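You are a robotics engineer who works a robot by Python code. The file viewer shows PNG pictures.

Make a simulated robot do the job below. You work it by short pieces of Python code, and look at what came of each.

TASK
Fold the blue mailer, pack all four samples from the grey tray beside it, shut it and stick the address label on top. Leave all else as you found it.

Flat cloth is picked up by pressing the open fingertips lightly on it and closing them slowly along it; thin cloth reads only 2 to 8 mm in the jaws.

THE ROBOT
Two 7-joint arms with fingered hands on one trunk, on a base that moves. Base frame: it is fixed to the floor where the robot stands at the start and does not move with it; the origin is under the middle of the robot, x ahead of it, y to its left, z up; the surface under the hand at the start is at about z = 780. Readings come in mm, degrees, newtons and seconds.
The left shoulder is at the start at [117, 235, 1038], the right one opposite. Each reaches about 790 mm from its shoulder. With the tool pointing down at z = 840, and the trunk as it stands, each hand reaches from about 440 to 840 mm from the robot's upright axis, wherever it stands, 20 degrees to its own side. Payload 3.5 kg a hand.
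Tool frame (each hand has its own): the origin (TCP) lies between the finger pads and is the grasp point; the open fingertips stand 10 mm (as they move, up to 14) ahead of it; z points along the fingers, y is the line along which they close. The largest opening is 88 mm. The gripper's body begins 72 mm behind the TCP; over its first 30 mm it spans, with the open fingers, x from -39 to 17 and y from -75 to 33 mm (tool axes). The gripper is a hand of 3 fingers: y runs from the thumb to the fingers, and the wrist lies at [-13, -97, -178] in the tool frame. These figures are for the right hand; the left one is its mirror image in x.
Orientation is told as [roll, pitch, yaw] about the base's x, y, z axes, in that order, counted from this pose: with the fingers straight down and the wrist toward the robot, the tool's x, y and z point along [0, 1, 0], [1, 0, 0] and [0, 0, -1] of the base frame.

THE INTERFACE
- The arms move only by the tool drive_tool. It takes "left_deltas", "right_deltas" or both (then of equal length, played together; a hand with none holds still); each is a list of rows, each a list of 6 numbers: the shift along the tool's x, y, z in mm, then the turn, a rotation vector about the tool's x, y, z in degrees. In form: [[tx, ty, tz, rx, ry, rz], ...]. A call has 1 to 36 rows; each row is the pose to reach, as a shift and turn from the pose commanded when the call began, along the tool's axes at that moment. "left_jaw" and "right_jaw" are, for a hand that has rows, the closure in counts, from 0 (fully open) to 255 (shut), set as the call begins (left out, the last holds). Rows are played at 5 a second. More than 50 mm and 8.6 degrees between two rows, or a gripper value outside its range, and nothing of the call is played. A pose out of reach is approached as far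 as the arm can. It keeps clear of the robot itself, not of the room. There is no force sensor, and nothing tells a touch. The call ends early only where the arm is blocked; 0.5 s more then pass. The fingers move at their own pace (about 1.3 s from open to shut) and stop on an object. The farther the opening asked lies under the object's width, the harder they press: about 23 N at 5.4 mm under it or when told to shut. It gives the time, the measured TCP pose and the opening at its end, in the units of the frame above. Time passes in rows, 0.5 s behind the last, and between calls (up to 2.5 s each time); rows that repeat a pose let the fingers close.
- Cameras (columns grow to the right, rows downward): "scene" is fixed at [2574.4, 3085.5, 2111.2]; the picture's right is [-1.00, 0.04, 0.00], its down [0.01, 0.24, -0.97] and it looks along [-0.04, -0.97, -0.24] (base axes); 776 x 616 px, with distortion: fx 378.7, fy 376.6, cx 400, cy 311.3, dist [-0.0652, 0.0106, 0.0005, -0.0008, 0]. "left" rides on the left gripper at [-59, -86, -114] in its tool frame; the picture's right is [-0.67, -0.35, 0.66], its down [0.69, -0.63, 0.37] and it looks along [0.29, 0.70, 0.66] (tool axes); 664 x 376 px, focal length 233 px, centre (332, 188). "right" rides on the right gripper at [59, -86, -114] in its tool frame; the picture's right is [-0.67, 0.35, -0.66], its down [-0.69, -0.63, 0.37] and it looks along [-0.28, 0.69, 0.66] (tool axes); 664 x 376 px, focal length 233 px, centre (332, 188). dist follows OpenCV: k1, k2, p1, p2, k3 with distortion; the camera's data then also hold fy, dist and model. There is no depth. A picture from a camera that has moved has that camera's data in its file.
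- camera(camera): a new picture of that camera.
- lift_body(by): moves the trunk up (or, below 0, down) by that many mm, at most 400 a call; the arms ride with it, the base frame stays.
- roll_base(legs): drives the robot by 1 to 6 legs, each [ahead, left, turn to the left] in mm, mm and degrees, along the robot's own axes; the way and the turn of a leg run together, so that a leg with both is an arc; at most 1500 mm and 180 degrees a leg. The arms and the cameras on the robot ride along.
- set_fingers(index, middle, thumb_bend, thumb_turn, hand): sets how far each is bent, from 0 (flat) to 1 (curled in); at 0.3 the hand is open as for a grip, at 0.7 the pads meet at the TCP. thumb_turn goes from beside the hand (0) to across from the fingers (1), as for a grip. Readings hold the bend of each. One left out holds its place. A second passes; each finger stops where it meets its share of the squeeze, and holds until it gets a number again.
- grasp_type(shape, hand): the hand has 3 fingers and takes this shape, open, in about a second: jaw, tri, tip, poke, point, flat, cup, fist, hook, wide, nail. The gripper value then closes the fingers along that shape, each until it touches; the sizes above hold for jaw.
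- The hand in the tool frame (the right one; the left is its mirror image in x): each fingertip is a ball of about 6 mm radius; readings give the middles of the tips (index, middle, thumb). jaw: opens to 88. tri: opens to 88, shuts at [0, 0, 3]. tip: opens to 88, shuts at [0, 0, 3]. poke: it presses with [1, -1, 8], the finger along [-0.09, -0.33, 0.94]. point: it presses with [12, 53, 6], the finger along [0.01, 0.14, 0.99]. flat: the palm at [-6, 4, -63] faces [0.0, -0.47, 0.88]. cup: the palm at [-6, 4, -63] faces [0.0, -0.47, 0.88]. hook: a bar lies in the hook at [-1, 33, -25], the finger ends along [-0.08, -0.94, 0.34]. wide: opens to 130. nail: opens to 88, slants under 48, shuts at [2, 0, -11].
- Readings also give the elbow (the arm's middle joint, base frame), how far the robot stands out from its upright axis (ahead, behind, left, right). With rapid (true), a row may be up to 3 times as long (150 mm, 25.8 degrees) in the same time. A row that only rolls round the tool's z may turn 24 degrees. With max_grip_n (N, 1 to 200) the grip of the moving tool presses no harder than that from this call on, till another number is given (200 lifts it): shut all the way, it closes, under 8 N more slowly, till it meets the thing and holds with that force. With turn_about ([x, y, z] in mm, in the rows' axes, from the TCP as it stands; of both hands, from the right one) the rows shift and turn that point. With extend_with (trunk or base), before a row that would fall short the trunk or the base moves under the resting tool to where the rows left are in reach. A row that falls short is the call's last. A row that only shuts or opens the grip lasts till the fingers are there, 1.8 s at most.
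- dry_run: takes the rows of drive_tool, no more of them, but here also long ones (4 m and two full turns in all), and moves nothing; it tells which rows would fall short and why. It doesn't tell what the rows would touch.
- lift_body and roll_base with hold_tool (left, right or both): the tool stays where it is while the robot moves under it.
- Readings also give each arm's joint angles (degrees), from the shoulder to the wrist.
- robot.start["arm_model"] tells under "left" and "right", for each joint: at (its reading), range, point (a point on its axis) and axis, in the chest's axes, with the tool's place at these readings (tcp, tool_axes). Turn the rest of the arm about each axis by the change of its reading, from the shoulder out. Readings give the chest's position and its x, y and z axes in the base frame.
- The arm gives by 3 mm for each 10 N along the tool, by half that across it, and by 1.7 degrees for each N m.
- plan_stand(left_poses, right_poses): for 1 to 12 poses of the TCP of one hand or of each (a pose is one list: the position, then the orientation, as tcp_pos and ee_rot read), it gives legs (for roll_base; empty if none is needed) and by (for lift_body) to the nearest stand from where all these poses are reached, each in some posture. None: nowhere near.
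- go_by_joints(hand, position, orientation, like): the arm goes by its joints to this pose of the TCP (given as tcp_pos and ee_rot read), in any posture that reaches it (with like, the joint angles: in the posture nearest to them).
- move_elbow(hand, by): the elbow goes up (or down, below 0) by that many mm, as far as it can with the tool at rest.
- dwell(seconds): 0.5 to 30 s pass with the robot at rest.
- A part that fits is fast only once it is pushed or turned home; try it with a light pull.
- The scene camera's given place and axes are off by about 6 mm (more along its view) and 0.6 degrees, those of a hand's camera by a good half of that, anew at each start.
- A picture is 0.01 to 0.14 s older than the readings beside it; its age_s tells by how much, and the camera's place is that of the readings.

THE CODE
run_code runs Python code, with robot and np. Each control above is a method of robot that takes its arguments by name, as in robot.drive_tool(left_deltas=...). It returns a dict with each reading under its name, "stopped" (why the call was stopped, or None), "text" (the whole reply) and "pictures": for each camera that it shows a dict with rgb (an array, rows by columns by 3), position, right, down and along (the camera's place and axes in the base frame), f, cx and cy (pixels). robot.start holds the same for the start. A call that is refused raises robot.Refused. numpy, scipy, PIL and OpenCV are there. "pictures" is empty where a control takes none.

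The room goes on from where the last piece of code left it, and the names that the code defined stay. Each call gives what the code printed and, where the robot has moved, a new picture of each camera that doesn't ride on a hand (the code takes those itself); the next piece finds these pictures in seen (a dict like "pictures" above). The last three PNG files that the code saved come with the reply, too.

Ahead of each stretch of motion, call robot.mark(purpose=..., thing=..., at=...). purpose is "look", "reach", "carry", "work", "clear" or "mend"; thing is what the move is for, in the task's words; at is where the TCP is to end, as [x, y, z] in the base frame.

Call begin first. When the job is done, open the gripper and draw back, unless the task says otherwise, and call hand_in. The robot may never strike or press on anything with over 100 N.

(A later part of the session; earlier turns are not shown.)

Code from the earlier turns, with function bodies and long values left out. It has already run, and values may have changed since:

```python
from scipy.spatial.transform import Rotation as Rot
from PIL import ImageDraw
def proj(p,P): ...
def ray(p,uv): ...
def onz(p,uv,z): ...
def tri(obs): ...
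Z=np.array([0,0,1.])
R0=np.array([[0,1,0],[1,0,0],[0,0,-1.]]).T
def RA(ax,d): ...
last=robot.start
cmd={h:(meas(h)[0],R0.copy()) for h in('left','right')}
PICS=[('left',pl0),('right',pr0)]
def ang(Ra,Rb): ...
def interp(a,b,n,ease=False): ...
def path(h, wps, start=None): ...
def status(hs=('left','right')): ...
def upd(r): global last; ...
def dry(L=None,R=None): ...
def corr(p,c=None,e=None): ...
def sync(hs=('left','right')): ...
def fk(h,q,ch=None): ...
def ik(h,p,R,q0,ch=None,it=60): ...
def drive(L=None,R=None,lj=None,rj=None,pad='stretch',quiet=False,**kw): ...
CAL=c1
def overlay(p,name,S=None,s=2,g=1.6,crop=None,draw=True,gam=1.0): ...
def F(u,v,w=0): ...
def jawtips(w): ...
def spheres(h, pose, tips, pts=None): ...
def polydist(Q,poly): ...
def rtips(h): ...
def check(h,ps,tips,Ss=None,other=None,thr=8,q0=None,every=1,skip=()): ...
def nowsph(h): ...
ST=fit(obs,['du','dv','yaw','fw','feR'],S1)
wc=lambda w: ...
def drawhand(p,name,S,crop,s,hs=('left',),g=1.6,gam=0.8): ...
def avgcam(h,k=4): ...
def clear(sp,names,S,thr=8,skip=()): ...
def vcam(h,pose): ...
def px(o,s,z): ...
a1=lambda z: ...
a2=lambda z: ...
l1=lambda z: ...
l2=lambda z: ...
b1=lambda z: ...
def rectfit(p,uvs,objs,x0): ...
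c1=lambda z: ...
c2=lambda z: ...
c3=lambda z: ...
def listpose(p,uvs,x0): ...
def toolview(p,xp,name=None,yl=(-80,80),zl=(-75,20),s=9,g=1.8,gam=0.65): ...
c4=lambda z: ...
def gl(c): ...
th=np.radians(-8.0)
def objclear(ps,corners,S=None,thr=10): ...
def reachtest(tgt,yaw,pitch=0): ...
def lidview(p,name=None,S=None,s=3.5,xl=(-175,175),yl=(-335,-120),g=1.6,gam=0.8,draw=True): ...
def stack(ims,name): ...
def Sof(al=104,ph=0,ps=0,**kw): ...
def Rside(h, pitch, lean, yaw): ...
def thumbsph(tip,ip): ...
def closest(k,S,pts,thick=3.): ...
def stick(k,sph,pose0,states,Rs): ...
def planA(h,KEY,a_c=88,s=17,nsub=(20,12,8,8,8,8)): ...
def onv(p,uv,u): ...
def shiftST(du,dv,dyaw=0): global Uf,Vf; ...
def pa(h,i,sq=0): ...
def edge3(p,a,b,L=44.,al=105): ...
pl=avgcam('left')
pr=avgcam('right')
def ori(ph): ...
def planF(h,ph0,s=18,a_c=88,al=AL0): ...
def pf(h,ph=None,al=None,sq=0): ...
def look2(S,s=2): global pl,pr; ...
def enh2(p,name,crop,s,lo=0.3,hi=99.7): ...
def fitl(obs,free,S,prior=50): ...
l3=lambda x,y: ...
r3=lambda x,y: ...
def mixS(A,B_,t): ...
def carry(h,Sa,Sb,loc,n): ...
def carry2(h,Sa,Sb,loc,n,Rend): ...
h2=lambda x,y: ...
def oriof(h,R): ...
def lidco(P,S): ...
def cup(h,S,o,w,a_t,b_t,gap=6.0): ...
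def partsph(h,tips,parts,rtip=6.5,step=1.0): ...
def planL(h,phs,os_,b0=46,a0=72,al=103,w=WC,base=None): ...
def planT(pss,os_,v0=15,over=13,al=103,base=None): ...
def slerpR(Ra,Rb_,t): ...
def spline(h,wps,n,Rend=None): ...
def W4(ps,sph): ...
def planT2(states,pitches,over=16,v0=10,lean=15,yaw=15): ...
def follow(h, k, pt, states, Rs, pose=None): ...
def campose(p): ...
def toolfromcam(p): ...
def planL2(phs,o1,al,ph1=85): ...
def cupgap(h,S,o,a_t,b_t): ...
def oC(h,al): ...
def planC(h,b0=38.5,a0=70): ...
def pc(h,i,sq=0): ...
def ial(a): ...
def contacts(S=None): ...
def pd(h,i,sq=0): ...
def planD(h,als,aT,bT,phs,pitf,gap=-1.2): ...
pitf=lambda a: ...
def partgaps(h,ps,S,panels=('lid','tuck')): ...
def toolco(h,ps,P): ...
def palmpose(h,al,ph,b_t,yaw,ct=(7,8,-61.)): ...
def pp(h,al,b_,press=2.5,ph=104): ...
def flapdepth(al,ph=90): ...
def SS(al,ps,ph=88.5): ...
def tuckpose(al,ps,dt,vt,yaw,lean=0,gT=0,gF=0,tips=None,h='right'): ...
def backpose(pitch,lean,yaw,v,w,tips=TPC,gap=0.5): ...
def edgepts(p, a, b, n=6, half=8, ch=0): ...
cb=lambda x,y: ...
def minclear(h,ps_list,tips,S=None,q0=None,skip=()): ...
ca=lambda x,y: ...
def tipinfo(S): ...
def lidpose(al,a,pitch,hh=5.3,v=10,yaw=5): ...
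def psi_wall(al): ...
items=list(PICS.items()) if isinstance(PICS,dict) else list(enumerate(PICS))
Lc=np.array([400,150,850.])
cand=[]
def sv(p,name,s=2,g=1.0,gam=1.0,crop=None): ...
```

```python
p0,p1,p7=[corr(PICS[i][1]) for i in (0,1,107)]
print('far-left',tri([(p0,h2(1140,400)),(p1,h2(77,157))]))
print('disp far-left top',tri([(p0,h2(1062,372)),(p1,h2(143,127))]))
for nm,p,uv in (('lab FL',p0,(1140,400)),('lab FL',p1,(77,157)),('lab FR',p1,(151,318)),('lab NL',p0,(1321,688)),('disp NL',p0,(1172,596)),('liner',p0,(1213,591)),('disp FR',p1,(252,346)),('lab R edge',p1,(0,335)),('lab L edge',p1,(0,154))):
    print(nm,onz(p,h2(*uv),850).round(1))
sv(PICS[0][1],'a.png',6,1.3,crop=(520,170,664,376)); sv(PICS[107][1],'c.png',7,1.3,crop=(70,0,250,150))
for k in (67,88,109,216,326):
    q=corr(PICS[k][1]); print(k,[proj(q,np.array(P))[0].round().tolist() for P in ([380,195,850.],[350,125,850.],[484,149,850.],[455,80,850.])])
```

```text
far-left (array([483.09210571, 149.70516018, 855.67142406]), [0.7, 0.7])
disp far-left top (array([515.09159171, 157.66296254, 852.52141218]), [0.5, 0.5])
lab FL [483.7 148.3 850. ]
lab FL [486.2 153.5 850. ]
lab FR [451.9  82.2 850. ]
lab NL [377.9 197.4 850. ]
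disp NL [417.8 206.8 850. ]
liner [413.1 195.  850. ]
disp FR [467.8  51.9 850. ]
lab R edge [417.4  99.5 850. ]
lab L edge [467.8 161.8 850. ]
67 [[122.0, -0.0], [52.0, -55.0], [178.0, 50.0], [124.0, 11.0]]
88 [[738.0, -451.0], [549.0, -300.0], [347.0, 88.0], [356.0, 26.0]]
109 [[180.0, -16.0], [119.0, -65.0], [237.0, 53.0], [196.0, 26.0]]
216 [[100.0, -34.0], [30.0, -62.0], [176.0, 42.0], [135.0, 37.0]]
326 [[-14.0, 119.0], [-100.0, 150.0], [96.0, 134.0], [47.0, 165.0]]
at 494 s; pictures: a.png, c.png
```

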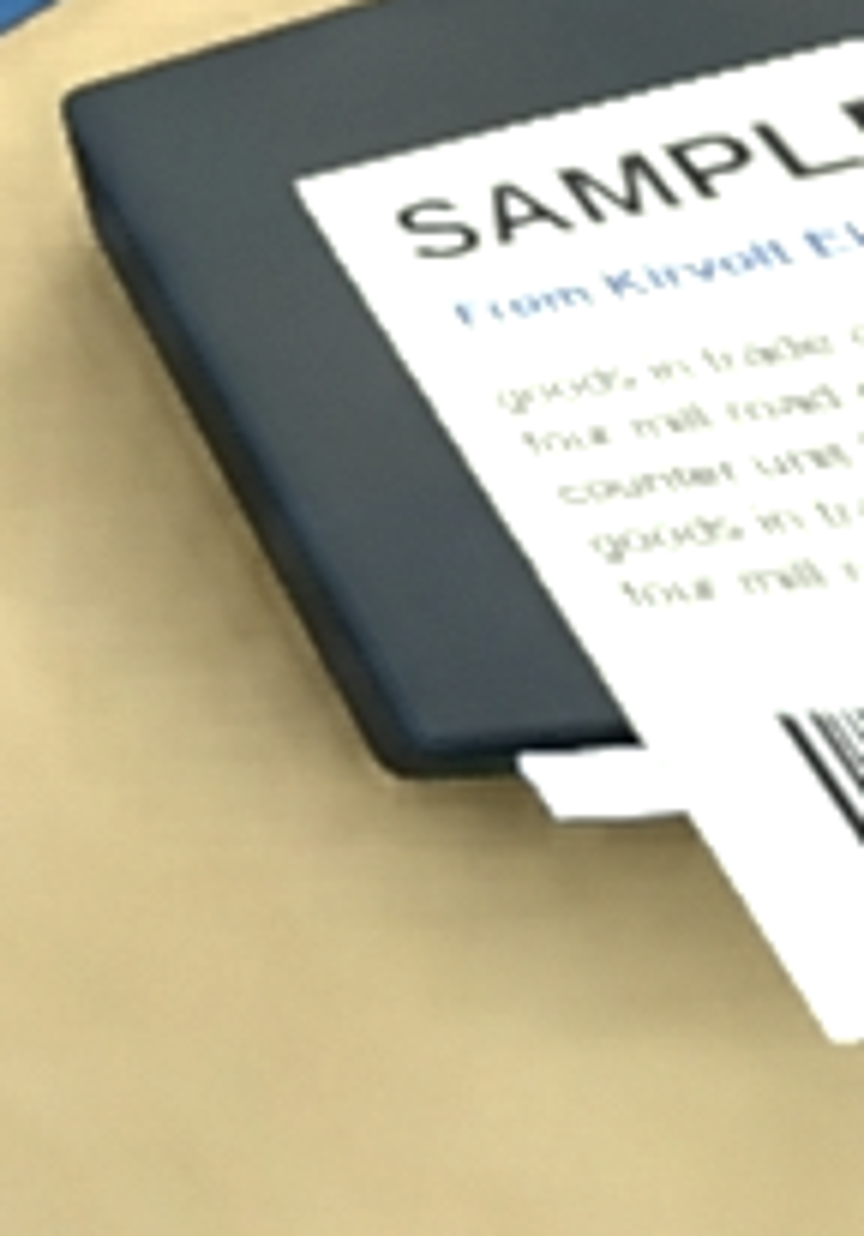

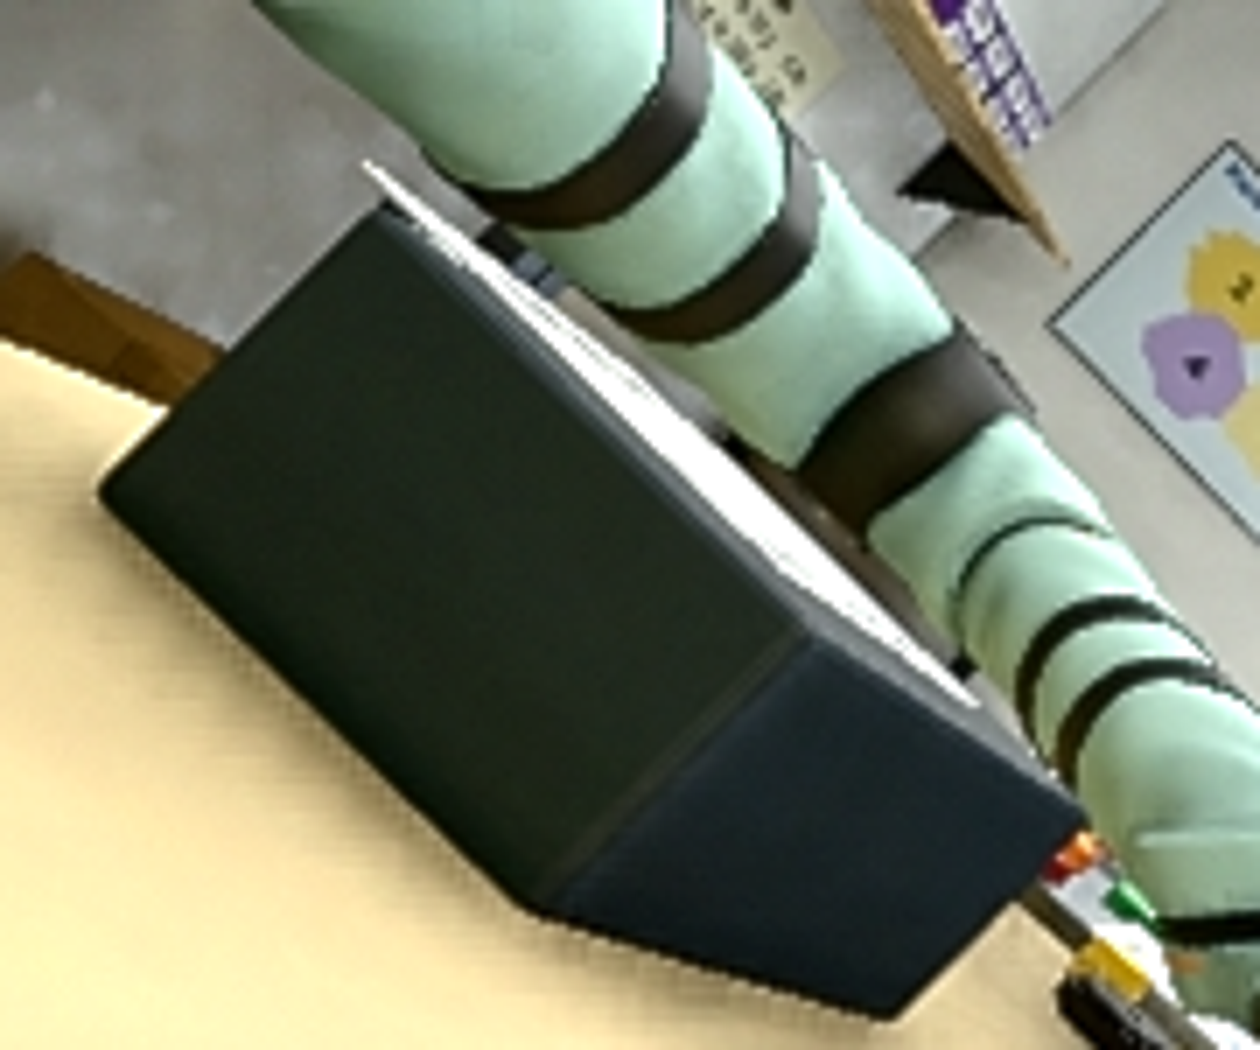

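```python
print({k:v for k,v in last.items() if 'stand' in k or 'chest' in k or 'out' in k or 'base' in k})
ZL=853.5
LFL=onz(p0,h2(1140,400),ZL); LNL=onz(p0,h2(1321,688),ZL); LFR=onz(p1,h2(151,318),ZL); LFL1=onz(p1,h2(77,157),ZL)
la=(LFL-LNL)/np.linalg.norm(LFL-LNL); lb=np.cross(Z,la); print(LFL,LFL1,LNL,LFR,np.linalg.norm(LFL-LNL),np.linalg.norm(LFR-LFL1),np.degrees(np.arctan2(la[1],la[0])))
LN=LNL-38*lb; hdL=np.degrees(np.arctan2(la[1],la[0]))
def Rh(hd,pitch,roll=0): return RA(Z,hd)@RA([1,0,0],roll)@RA([0,1,0],-pitch)@R0
TC=np.array(jawtips(0.0))
def track(h,poses,q):
    for ps in poses: q,e,pts=ik(h,ps[0],ps[1],q)
    return q,e,pts
q0=np.array(last['left_joint angles'],float)
via=(np.array([430,220,1010.]),Rh(-35,25))
qv,e,pts=track('left',interp(cmd['left'],via,20),q0); print('via',qv.round(),e)
for hd,pitch,off in ((hdL,88,0),(hdL,78,0),(hdL-25,85,15),(hdL-25,75,15),(hdL-45,75,24)):
    g=(LN+10*la+off*lb,Rh(hd,pitch)); pre=(g[0]-35*Rh(hd,90)[:,2],g[1])
    q,e,pts=track('left',interp(via,pre,20),qv); q2,e2,pts2=track('left',interp(pre,g,4),q)
    sp,n=spheres('left',g,jawtips(25),pts2)
    print(round(hd),pitch,'pre',q.round(),round(e,1),'grasp',q2.round(),round(e2,1),'elb',pts2[3].round(),'wrist',pts2[5].round(),clear(sp,n,ST,15))
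    r=robot.plan_stand(left_poses=[list(map(float,pre[0]))+list(map(float,oriof('left',pre[1]))),list(map(float,g[0]))+list(map(float,oriof('left',g[1])))]); print('   ',r['text'][:200] if isinstance(r,dict) else r)
print(last['left_ee_rot'] if 'left_ee_rot' in last else list(last), oriof('left',cmd['left'][1]))
```

```text
{'stands out': [745.0, 241.0, 348.0, 437.0], 'chest position': [74.2, 0.1, 1005.9], 'chest axes': [[0.9427, 0.0, -0.3336], [0.0, 1.0, 0.0], [0.3336, 0.0, 0.9427]], "left joints allow a turn about the tool's z of": [10.0, -160.0], 'left hand out of reach, approached as far as the arm can': 'row 1', "right joints allow a turn about the tool's z of": [90.0, -120.0]}
[482.89846343 149.2950399  853.5       ] [484.71732659 151.14214078 853.5       ] [378.30639691 197.75507956 853.5       ] [450.87515998  80.79346151 853.5       ] 115.27304898959649 78.06554243604276 -24.859432807089387
via [ 60. 144. -29. 142. 162. -13. -28.] 7.821280661131766
-25 88 pre [ 152.  145. -145.  142.  162.  -19. -119.] 272.6 grasp [ 156.  145. -145.  142.  162.  -19. -106.] 338.1 elb [ 45. 514. 968.] wrist [304. 390. 964.] {'thb-DISP': 12.8}
    legs: [[0.0, -75.0, 0.0]]
by: 0.0
-25 78 pre [ 151.  145. -145.  142.  162.  -17.  -97.] 286.9 grasp [ 149.  145. -145.  142.  162.  -17. -120.] 236.4 elb [ 47. 514. 967.] wrist [306. 389. 966.] {}
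    legs: []
by: 100.0
-50 85 pre [ 151.  145. -145.  142.  162.  -26.  -90.] 204.3 grasp [ 150.  145. -145.  142.  162.  -14.  -83.] 253.4 elb [ 37. 512. 975.] wrist [298. 394. 952.] {'thb-DISP': 14.0, 'flange-TABLE': 1.3, 'wrist-TABLE': 6.8}
    legs: [[-75.0, -75.0, 0.0]]
by: 0.0
-50 75 pre [ 144.  145. -145.  142.  162.  -19.  -89.] 240.5 grasp [ 149.  145. -145.  142.  162.  -29.  -91.] 162.1 elb [ 52. 514. 963.] wrist [309. 387. 974.] {}
    legs: [[0.0, -75.0, 0.0]]
by: 100.0
-70 75 pre [ 150.  145. -145.  142.  162.  -29.  -73.] 162.5 grasp [ 150.  145. -145.  142.  162.  -25.  -75.] 164.9 elb [ 50. 514. 964.] wrist [308. 388. 971.] {'flange-TABLE': 3.3, 'wrist-TABLE': -19.5}
    legs: [[0.0, -150.0, 0.0]]
by: 0.0
[-10.9, -24.4, -80.7] [25.  10.  89.2]
at 494 s; pictures: scene
```

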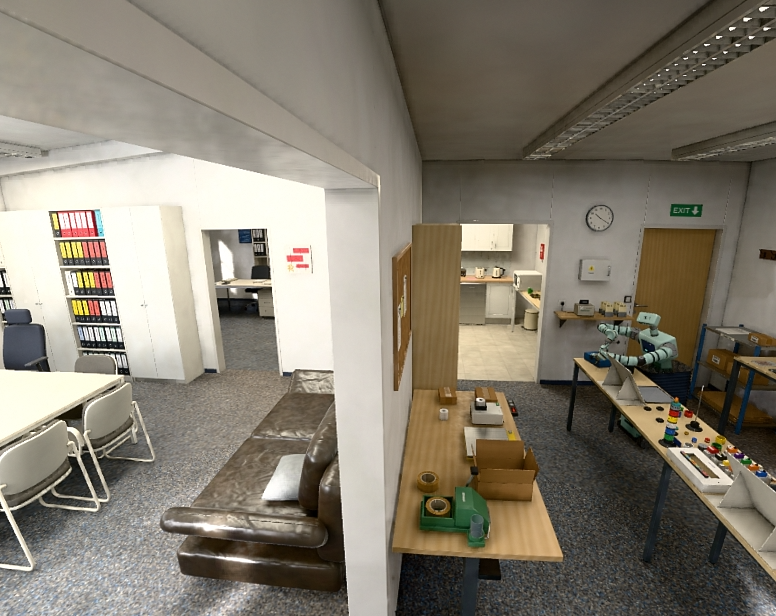

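```python
def eul(R): return Rot.from_matrix(R@R0.T).as_euler('xyz',degrees=True)
print(eul(cmd['left'][1]).round(1))
print(fk('left',q0)[2].round() if hasattr(fk('left',q0)[2],'round') else np.round(fk('left',q0)[2]))
def P6(ps): return list(map(float,ps[0]))+list(map(float,eul(ps[1])))
for hd,pitch,off in ((hdL,86,0),(hdL,76,0),(hdL-25,84,15),(hdL-25,74,15)):
    g=(LN+10*la+off*lb,Rh(hd,pitch)); pre=(g[0]-35*Rh(hd,90)[:,2],g[1])
    r=robot.plan_stand(left_poses=[P6(pre),P6(g)]); print(round(hd),pitch,r['legs'],r['by'])
    for seed in ([0,30,0,120,0,60,0],[-20,40,-30,130,0,-60,0],[0,40,-30,130,90,-60,0],[0,40,-30,130,-90,-60,0]):
        q,e,pts=ik('left',*g,np.array(seed,float),it=300); 
        if e<1: print('    ',q.round(),'elb',pts[3].round())
```

```text
[-11.  -24.6 -80.8]
[[ 108.  172.  994.]
 [ 133.  234. 1006.]
 [ 218.  253.  982.]
 [ 425.  271.  935.]
 [ 517.  246.  930.]
 [ 683.  145.  945.]
 [ 682.   96.  920.]]
-25 86 [] 0.0
     [-20.  24. -15. 141.   1.  31.  -4.] elb [-57. 355. 768.]
     [-20.  22. -13. 141.  -6.  31.   3.] elb [-62. 341. 765.]
     [ -24.   -9.   -0.  140.  140.  -49. -104.] elb [-71. 188. 755.]
     [  -9.   50.  -30.  141. -113.  -50.  153.] elb [ 22. 462. 808.]
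-25 76 [] 100.0
-50 84 [] 0.0
     [-11.  50.  -9. 133.   2.  44.  16.] elb [ 21. 466. 814.]
     [ -7.  62. -17. 133.  19.  50.  -4.] elb [ 55. 501. 853.]
     [-10.  14.  10. 133. 152. -56. -83.] elb [-17. 315. 729.]
-50 74 [] 0.0
     [-14.  56.  -5. 139.   8.  31.  20.] elb [ 22. 489. 846.]
     [-10.  71. -14. 139.  33.  41.  -8.] elb [ 64. 523. 898.]
     [-11.  19.  12. 139. 138. -49. -71.] elb [-19. 343. 740.]
     [-13.  34.   5. 139. -43.  36.  67.] elb [-14. 411. 777.]
at 494 s; pictures: scene
```

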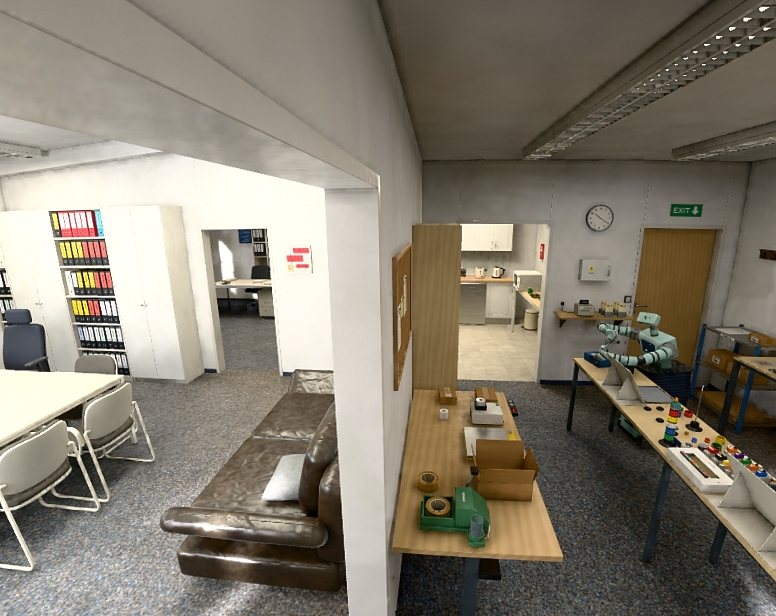

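```python
sv(pr,'a.png',4,1.2,0.8,crop=(140,50,440,376)); sv(pl,'b.png',3.5,1.2,0.8,crop=(300,0,664,376))
print(robot.start['chest position'],robot.start['chest axes'])
```

```text
[58.1, 0.2, 1038.8] [[0.9585, -0.0002, -0.2851], [0.0, 1.0, -0.0007], [0.2851, 0.0007, 0.9585]]
at 494 s; pictures: a.png, b.png
```

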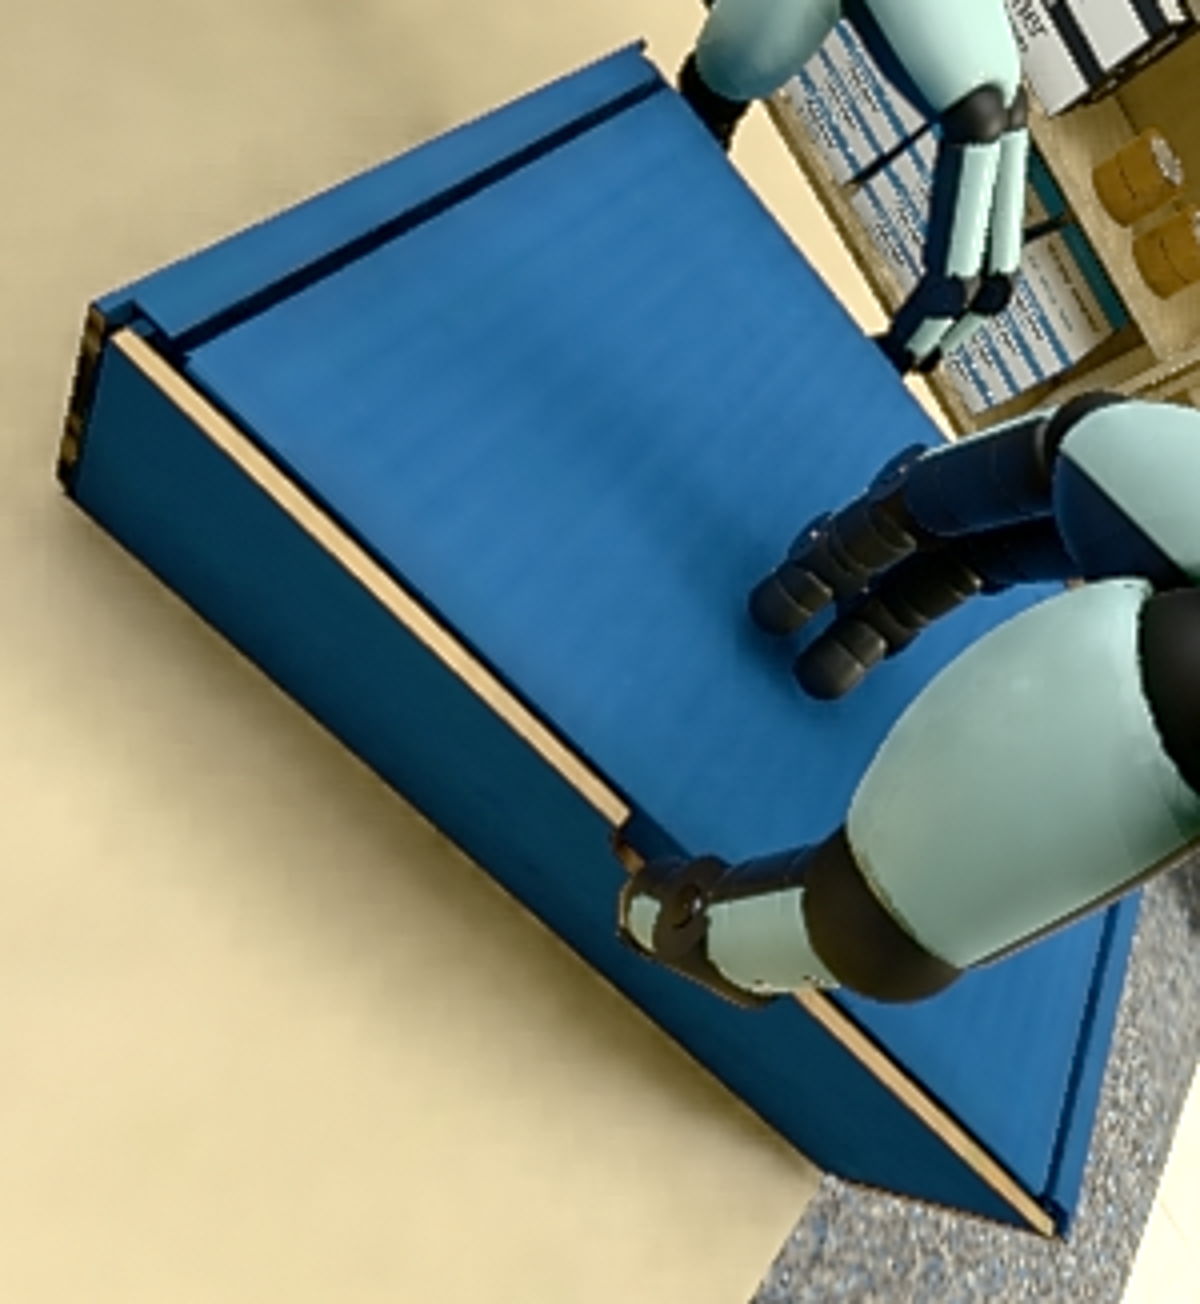

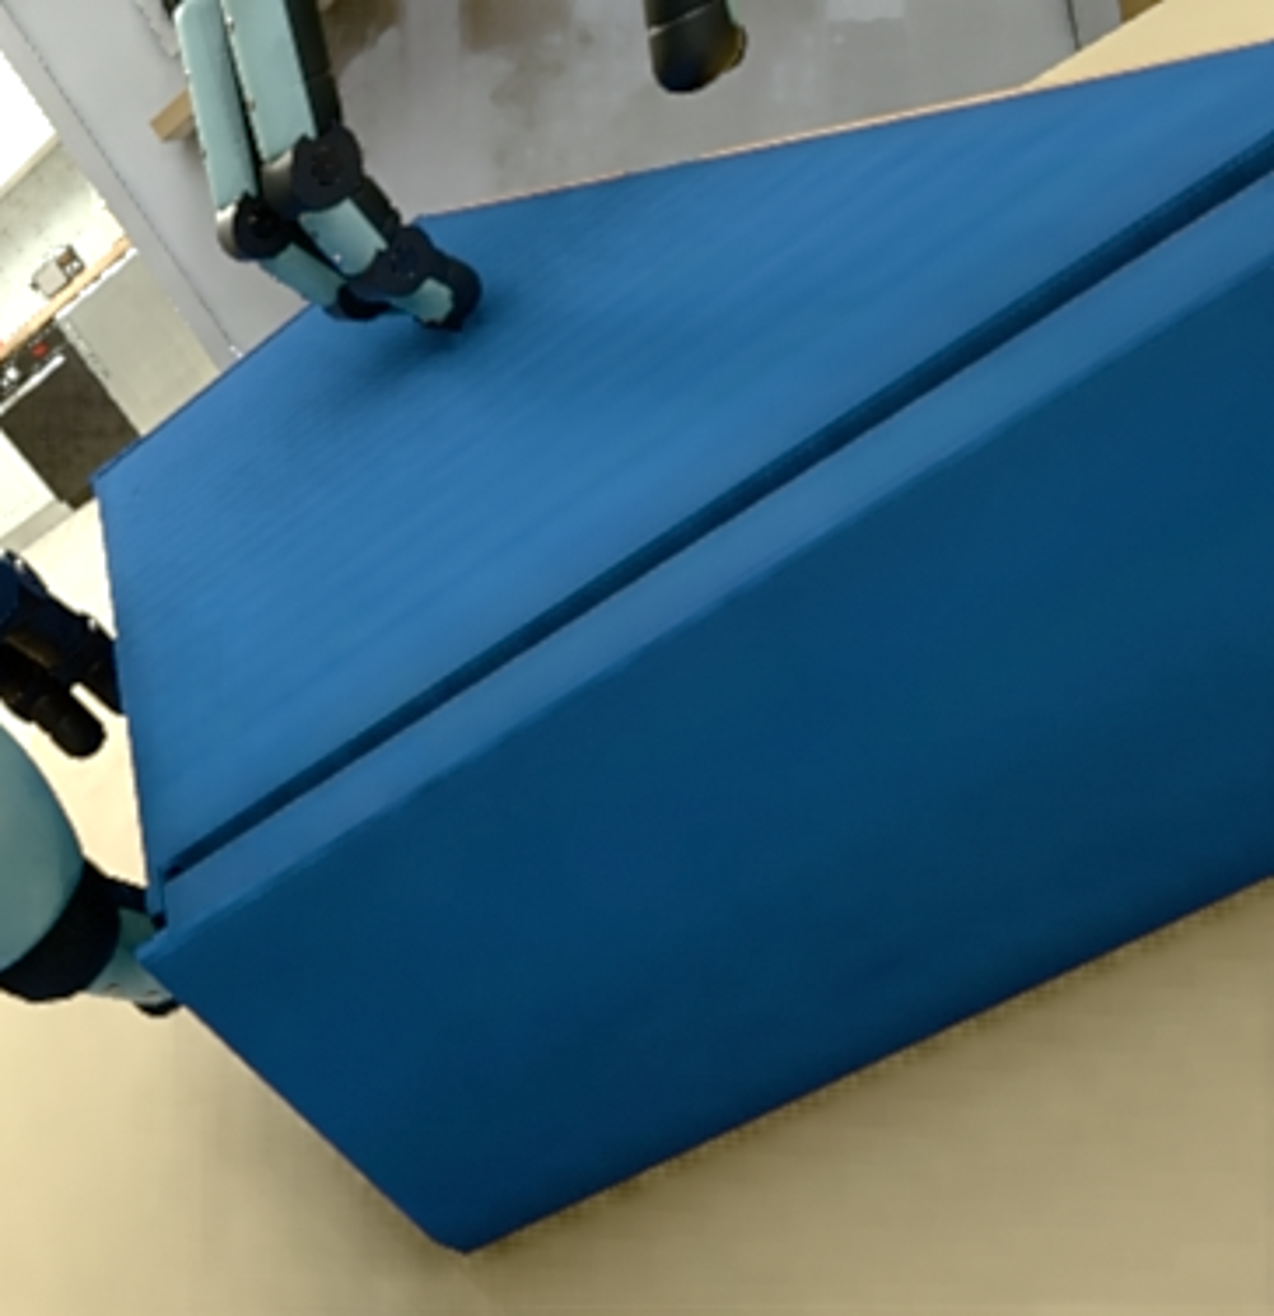

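```python
robot.mark(purpose='clear',thing='mailer',at=(cmd['right'][0]+100*Z).round().tolist())
r=robot.lift_body(by=100); upd(r); print(r['stopped']); sync(); status(); print(last['chest position'],last['chest axes'])
look2(ST)
```

```text
None
left B [-11.6 -89.8 191.4] err(B) [0. 0. 0.] aerr [0. 0. 0.] w 45.7 tips [[-9.6, -118.0, 201.5], [4.0, -113.7, 200.2], [-18.2, -65.7, 176.8]] q [92.0, 14.0, -22.0, 15.0, 127.0, -93.0, -46.0] elb [382.0, 194.0, 1102.0]
right B [-118.6 -157.6  179.1] err(B) [0. 0. 0.] aerr [0. 0. 0.] w 45.1 tips [[-93.7, -145.5, 173.1], [-88.4, -158.3, 173.8], [-146.9, -166.1, 180.0]] q [96.0, 52.0, -74.0, 106.0, 92.0, -89.0, 96.0] elb [353.0, -363.0, 1161.0]
[27.3, -2.2, 1118.7] [[0.9838, 0.0001, -0.179], [0.0, 1.0, 0.0006], [0.179, -0.0006, 0.9838]]
[ -0.4 -28.8   2.6] [  0.1 -29.5   1.8]
[68.8, 71.9, 176.8] [-77.8, -0.0, 180.0]
at 496 s; pictures: scene, l.png, r.png
```

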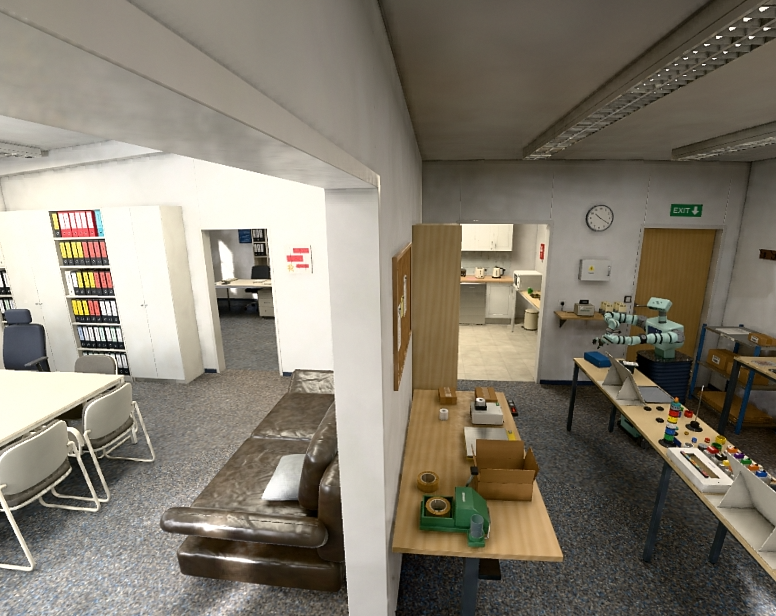

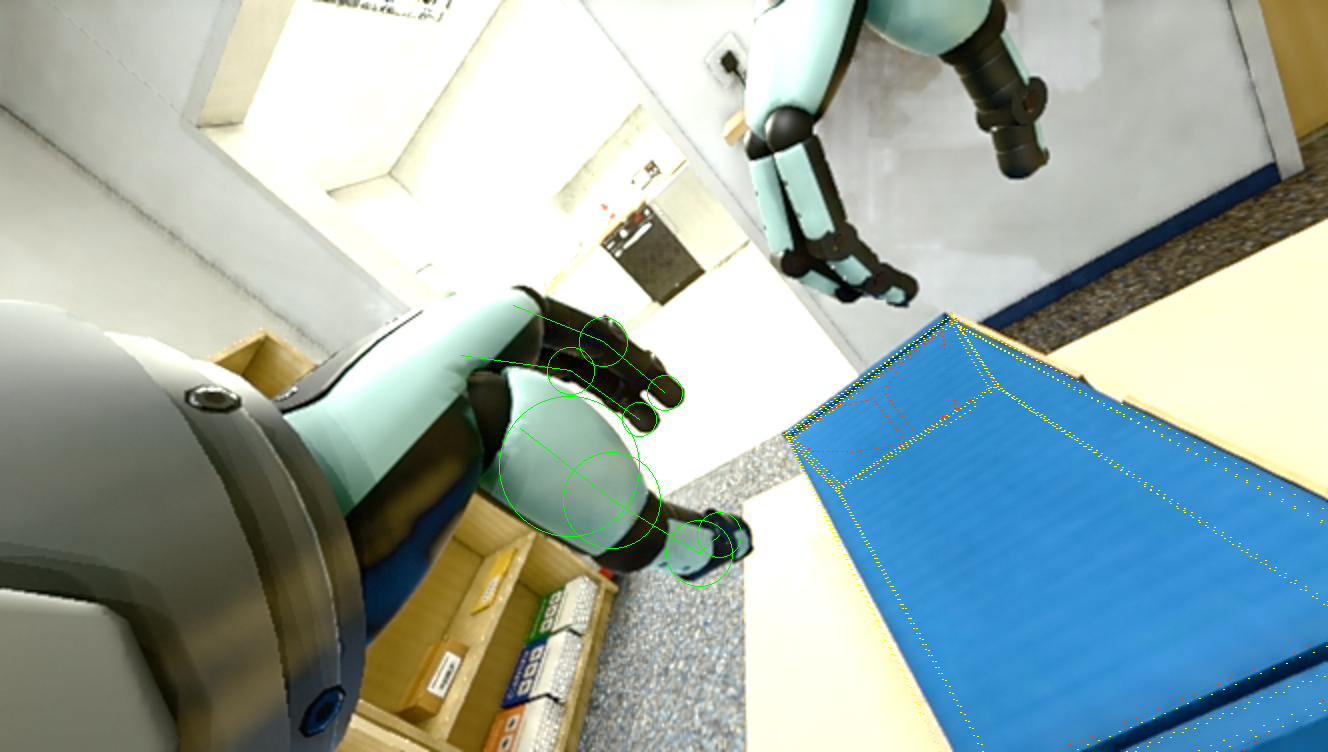

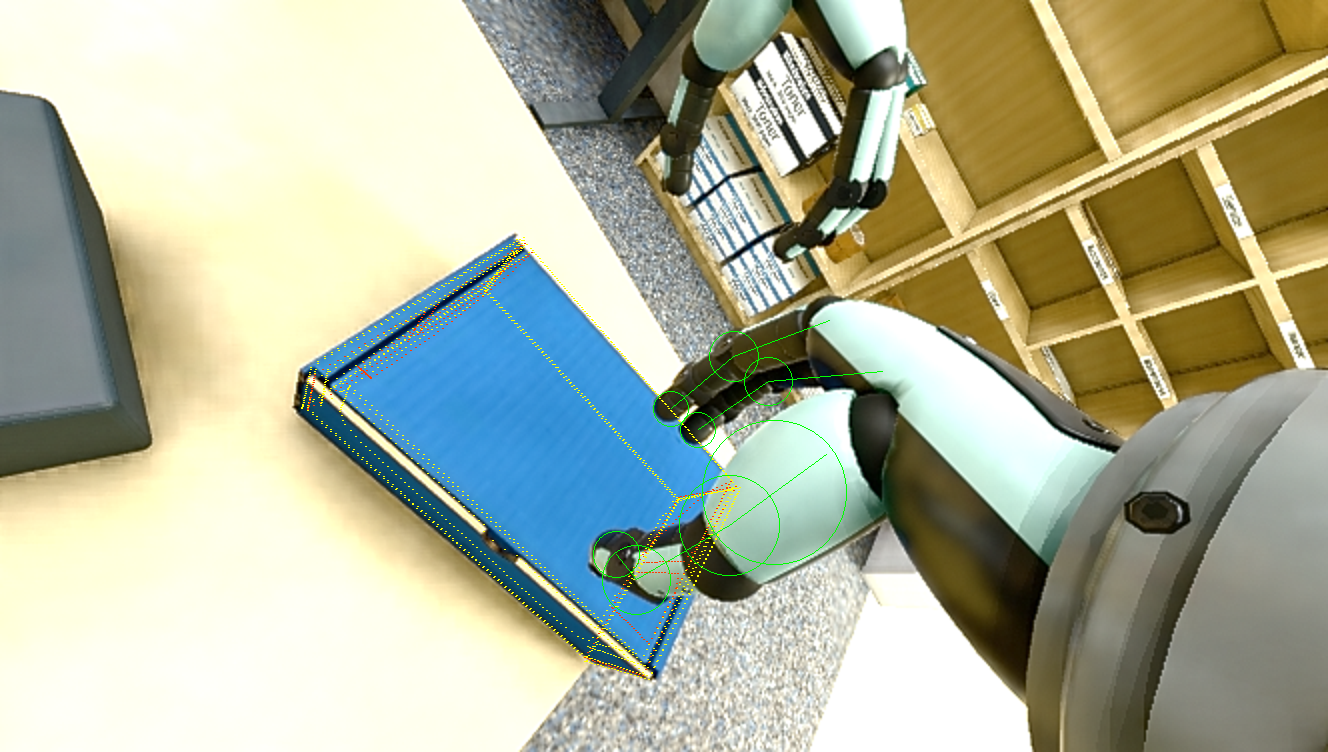

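```python
print(cmd['left'][0],eul(cmd['left'][1]).round(1))
def spl2(h,wps,Rs,n):
    # position and orientation through waypoints
    from scipy.interpolate import CubicSpline
    from scipy.spatial.transform import RotationSpline
    P=np.array([cmd[h][0]]+[w for w in wps]); RR=[cmd[h][1]]+list(Rs)
    d=np.r_[0,np.cumsum([max(np.linalg.norm(P[i+1]-P[i]),4.5*ang(RR[i],RR[i+1])) for i in range(len(wps))])]; d/=d[-1]
    cs=CubicSpline(d,P,bc_type='natural'); rs=RotationSpline(d,Rot.from_matrix(np.array(RR)))
    ts=np.linspace(0,1,n+1)[1:]; te=ts*0.7+0.3*(1-(1-ts)**2)
    return [(cs(e),rs(min(e,1)).as_matrix()) for e in te]
def steps(h,ps): return max(round(float(np.linalg.norm(a[0]-b[0])),1) for a,b in zip([cmd[h]]+ps,ps)),max(round(float(ang(a[1],b[1])),1) for a,b in zip([cmd[h]]+ps,ps))
Rg=Rh(hdL,85); pre=(LN-24*la+1.0*Z,Rg); print(pre[0])
Lp=spl2('left',[np.array([560,120,985.]),np.array([420,185,945.]),np.array([345,182,900.]),pre[0]],[Rh(-58,48,-3),Rh(-36,70),Rh(-27,82),Rg],18)
print(steps('left',Lp))
qpre=check('left',Lp,jawtips(30),other=nowsph('right'),thr=25)
dry(L=Lp)
```

```text
[660.  -20.3 973.4] [ -6.7 -25.2 -82.5]
[340.55523876 173.36553143 854.5       ]
(34.5, 7.2)
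0 [74, 24, -22, 51, 123, -83, -33]  ez 1025 {} (61.2, 'idx', 'idx')
1 [64, 30, -20, 69, 120, -75, -28]  ez 989 {} (73.9, 'idx', 'palm')
2 [56, 34, -17, 81, 116, -68, -25]  ez 963 {} (92.7, 'idx', 'palm')
3 [48, 36, -14, 91, 112, -61, -23]  ez 941 {} (113.5, 'idx', 'palm')
4 [40, 38, -10, 100, 108, -55, -22]  ez 920 {} (134.3, 'idx', 'palm')
5 [32, 38, -6, 107, 104, -49, -23]  ez 901 {} (154.9, 'idx', 'cam')
6 [24, 37, -2, 114, 100, -45, -24]  ez 883 {} (162.4, 'idx', 'cam')
7 [16, 34, 1, 119, 98, -41, -28]  ez 866 {} (171.5, 'idx', 'cam')
8 [9, 30, 3, 124, 98, -38, -35]  ez 851 {} (181.7, 'idx', 'cam')
9 [2, 25, 5, 127, 102, -36, -45]  ez 839 {} (193.0, 'idx', 'cam')
10 [-5, 18, 6, 130, 108, -36, -57]  ez 831 {} (205.1, 'idx', 'cam')
11 [-11, 11, 7, 132, 117, -39, -69]  ez 829 {} (217.0, 'idx', 'cam')
12 [-17, 3, 8, 132, 126, -45, -80]  ez 833 {} (228.4, 'idx', 'cam')
13 [-22, -3, 8, 131, 134, -52, -89]  ez 842 {} (240.3, 'idx', 'cam')
14 [-25, -8, 8, 128, 140, -58, -95]  ez 851 {} (251.8, 'idx', 'cam')
15 [-27, -11, 8, 124, 145, -64, -99]  ez 856 {} (262.5, 'idx', 'cam')
16 [-27, -13, 8, 120, 149, -68, -103]  ez 856 {} (272.7, 'idx', 'cam')
17 [-26, -14, 9, 115, 152, -72, -106]  ez 855 {} (283.0, 'idx', 'cam')
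every row is in reach
left fingertips at the last pose, as now bent (base frame): [[342.0, 168.0, 884.0], [347.0, 180.0, 884.0], [339.0, 174.0, 826.0]]
at 496 s; pictures: scene
```

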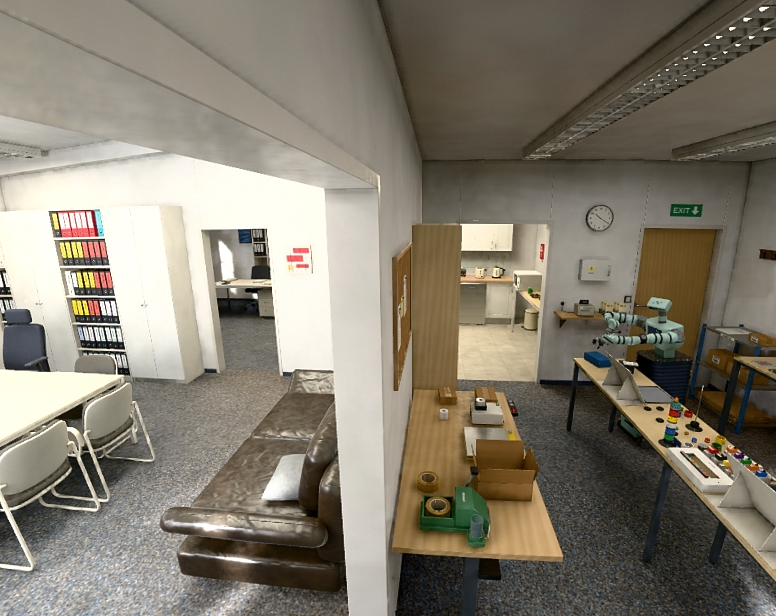

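```python
def labclear(h,ps,tips):
    sp,n=spheres(h,ps,tips); Q=np.stack([(sp[:,:3]-LN)@la,(sp[:,:3]-LN)@lb],1)
    d=np.hypot(polydist(Q,[(0,-38),(115,-38),(115,38),(0,38)]),sp[:,2]-ZL)-sp[:,3]; return round(float(d.min()),1),str(n[d.argmin()])
print([labclear('left',ps,jawtips(32)) for ps in Lp])
if min(labclear('left',ps,jawtips(32))[0] for ps in Lp)>14:
    robot.mark(purpose='reach',thing='address label',at=pre[0].round().tolist())
    drive(L=Lp,lj=wc(30)); print(last['chest position'])
    pl=avgcam('left'); drawhand(pl,'l.png',ST,(0,0,664,376),2,hs=('left',)); print(rtips('left').round(1))
```

```text
[(187.2, 'cam'), (169.5, 'cam'), (157.5, 'cam'), (145.8, 'thb'), (128.9, 'thb'), (114.3, 'thb'), (102.4, 'thb'), (93.8, 'thb'), (84.7, 'thb'), (74.3, 'thb'), (63.2, 'thb'), (52.1, 'thb'), (42.4, 'thb'), (37.7, 'thb'), (32.2, 'thb'), (24.2, 'thb'), (19.6, 'thb'), (23.1, 'mid')]
{"left joints allow a turn about the tool's z of": [130.0, -10.0]}
t 500.9
left B [-357.2   57.8   73.3] err(B) [-2.3  0.3  0.8] aerr [-0.  -0.1 -0. ] w 27.9 tips [[-353.8, 51.9, 93.7], [-349.1, 64.6, 94.0], [-356.2, 57.7, 52.1]] q [-27.0, -3.0, 0.0, 116.0, 162.0, -63.0, -120.0] elb [-99.0, 219.0, 852.0]
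[25.2, -0.2, 1118.2]
[[  4.7  20.8   3.3]
 [ -8.8  21.1   4. ]
 [ -0.1 -21.    2.8]]
at 501 s; pictures: scene, l.png
```

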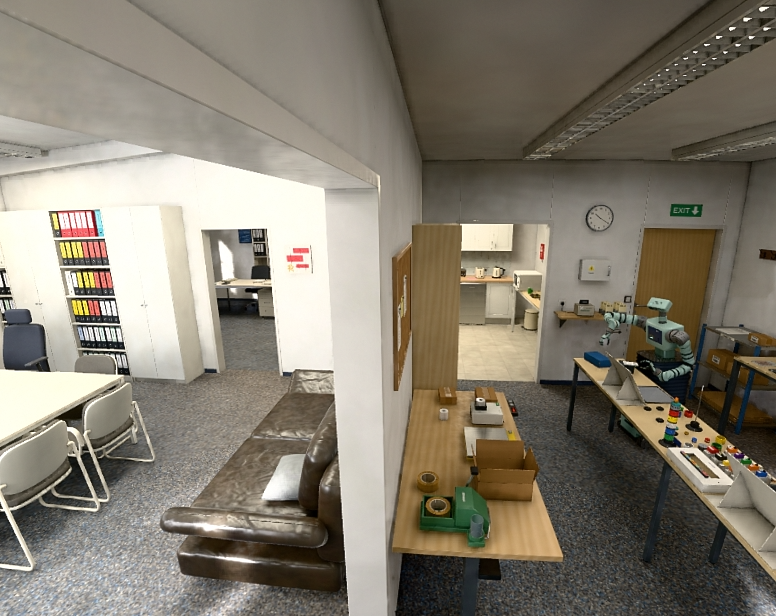

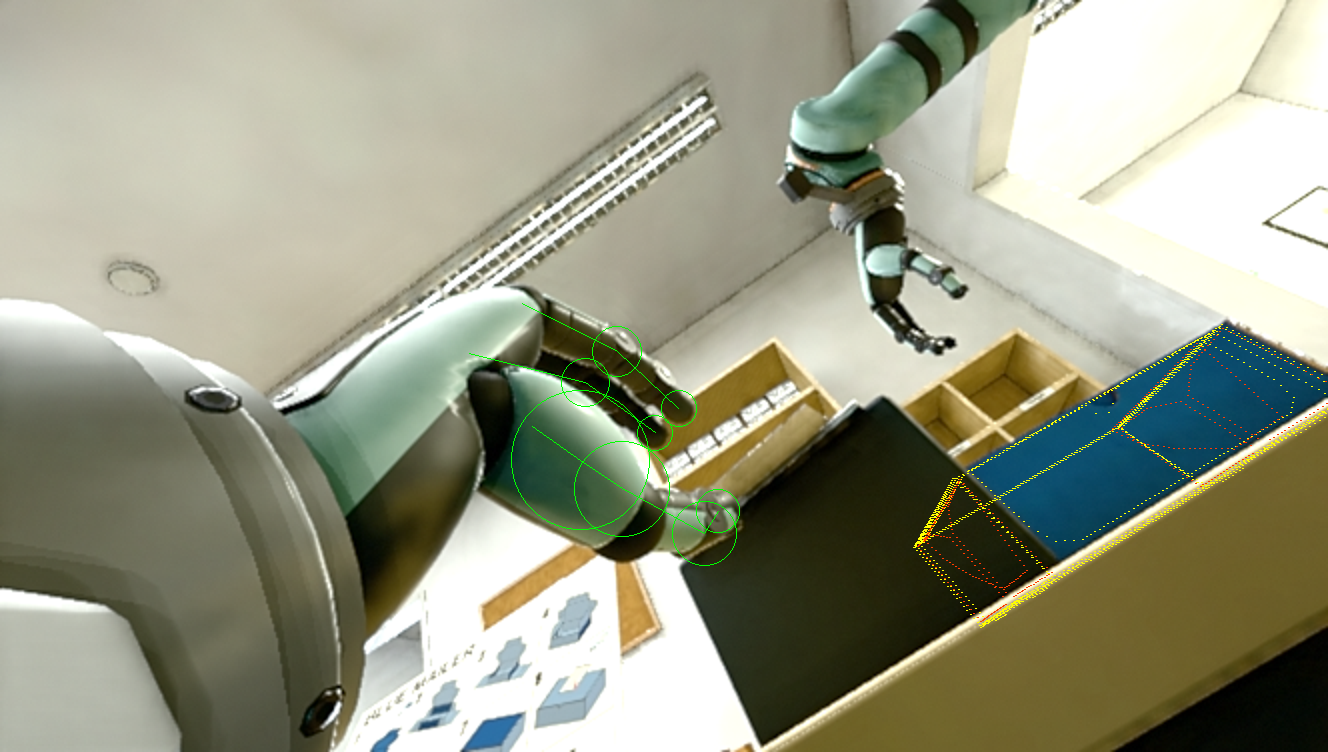

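```python
I=overlay(pl,None,ST,s=9,crop=(320,185,460,305),draw=False,g=1.3,gam=0.7); D=ImageDraw.Draw(I); q=corr(pl)
def mk(P,c):
    uv=(proj(q,np.array(P))[0]-[320-.5,185-.5])*9; D.ellipse([uv[0]-4,uv[1]-4,uv[0]+4,uv[1]+4],outline=c)
for b in (-38,-19,0,19,38): mk(LN+b*lb,(255,0,0))
for a in (10,20,30): mk(LN-38*lb+a*la,(0,0,255))
I.save('a.png')
```

```text
at 501 s; pictures: a.png
```

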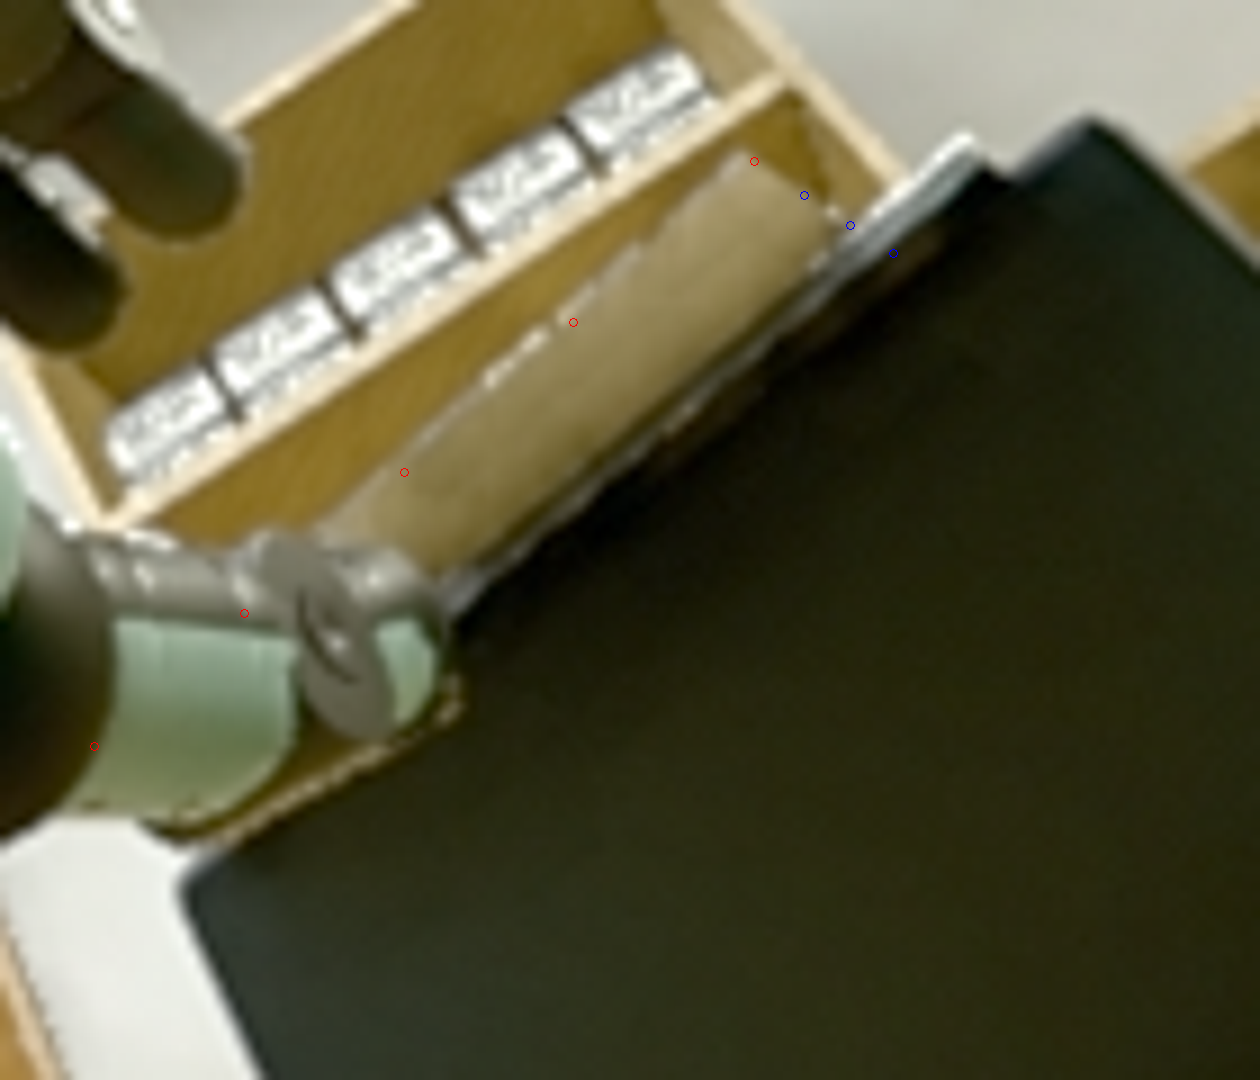

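```python
c9=lambda x,y:(320+x/9-.5,185+y/9-.5)
q=corr(pl); d1=ray(q,c9(742,152)); d2=ray(q,c9(335,518)); nrm=np.cross(d1,d2)
d0=ray(p0,h2(1321,688)); t=((q['position']-p0['position'])@nrm)/(d0@nrm); NL=p0['position']+t*d0; print('NL',NL.round(1))
NR=onz(q,c9(742,152),NL[2]); print('NR',NR.round(1),np.linalg.norm(NR-NL),np.degrees(np.arctan2(*(NL-NR)[[1,0]]))-90)
# lip front edge
d1=ray(q,c9(968,130)); d2=ray(q,c9(460,572)); nrm=np.cross(d1,d2); d0=ray(p0,(520+558/6-.5,170+820/6-.5)); t=((q['position']-p0['position'])@nrm)/(d0@nrm); LP=p0['position']+t*d0
LN2=(NL+NR)/2; print('lip',LP.round(1),(LP-LN2)@la,'LN2',LN2.round(1),(LN2-LN)@la,(LN2-LN)@lb)
ps=toolfromcam(pl); print('tool',ps[0].round(1),'cmd',cmd['left'][0].round(1))
g=(LN2+7*la,Rg); out=(g[0]-25*la+22*Z,Rh(hdL,80))
hb=np.degrees(th)+ST['yaw']; print(hb)
pl1=(F(-38,0,125),Rh(hb,70))
rowsT=path('left',[(g[0],g[1],20),(out[0],out[1],20),(np.array([420,60,925.]),Rh(-12,74),30),(pl1[0],pl1[1],30)])
dry(L=rowsT)
check('left',rowsT,jawtips(0),thr=20,other=nowsph('right'))
```

```text
NL [378.4 197.9 854.4]
NR [345.7 129.2 854.4] 76.02039489548449 -25.504855010531017
lip [405.8 198.9 854.5] 24.864233709348213 LN2 [362.  163.5 854.4] -0.3728742939641958 0.1276731954252553
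tool [338.5 174.5 855.4] cmd [340.6 173.4 854.5]
3.8000000000000007
left hand would fall short: row 9, 10, 11, 12, 13, 14, 15, 16 (row 9: the arm would meet the robot's body; short by 29.0 mm and 3.0 degrees; another posture of the arm reaches the last pose; with extend_with the robot looks for a place from which the rows are in reach)
left fingertips at the last pose, as now bent (base frame): [[564.0, -78.0, 927.0], [563.0, -64.0, 927.0], [549.0, -74.0, 887.0]]
0 [-24, -3, 0, 114, 160, -60, -120]  ez 846 {} (284.0, 'idx', 'cam')
1 [-21, -4, 0, 113, 158, -59, -121]  ez 840 {'thb-DISP': 15.6, 'idx-DISP': 16.8, 'mid-DISP': 16.9} (274.6, 'idx', 'cam')
2 [-25, -2, -1, 118, 155, -54, -119]  ez 848 {} (273.8, 'idx', 'cam')
3 [-28, 0, -2, 123, 152, -50, -117]  ez 857 {} (273.9, 'idx', 'cam')
4 [-27, -4, -6, 126, 145, -43, -120]  ez 854 {} (245.7, 'idx', 'cam')
5 [-26, -7, -10, 127, 138, -35, -122]  ez 852 {} (217.9, 'idx', 'cam')
6 [-25, -10, -15, 128, 130, -29, -125]  ez 851 {} (190.5, 'idx', 'cam')
7 [-23, -14, -19, 127, 123, -22, -127]  ez 851 {} (163.9, 'idx', 'cam')
8 [-21, -18, -23, 126, 117, -16, -130]  ez 853 {} (138.3, 'idx', 'cam')
9 [-18, -21, -25, 121, 126, -13, -146]  ez 852 {} (124.4, 'idx', 'thb')
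10 [-13, -21, -25, 117, 147, -9, -170] IKERR 8 ez 845 {} (100.1, 'idx', 'thb')
11 [-8, -21, -24, 115, 146, -5, -170] IKERR 28 ez 839 {} (75.9, 'idx', 'thb')
12 [-3, -21, -22, 112, 144, -1, -170] IKERR 48 ez 835 {} (50.8, 'idx', 'thb')
13 [3, -21, -21, 109, 142, 3, -170] IKERR 67 ez 833 {} (27.8, 'idx', 'thb')
14 [8, -21, -20, 107, 139, 8, -170] IKERR 86 ez 833 {} (9.4, 'idx', 'thb')
15 [23, -21, -30, 80, 53, 49, -101]  ez 847 {} (0.5, 'palm', 'thb')
at 501 s; pictures: scene
```

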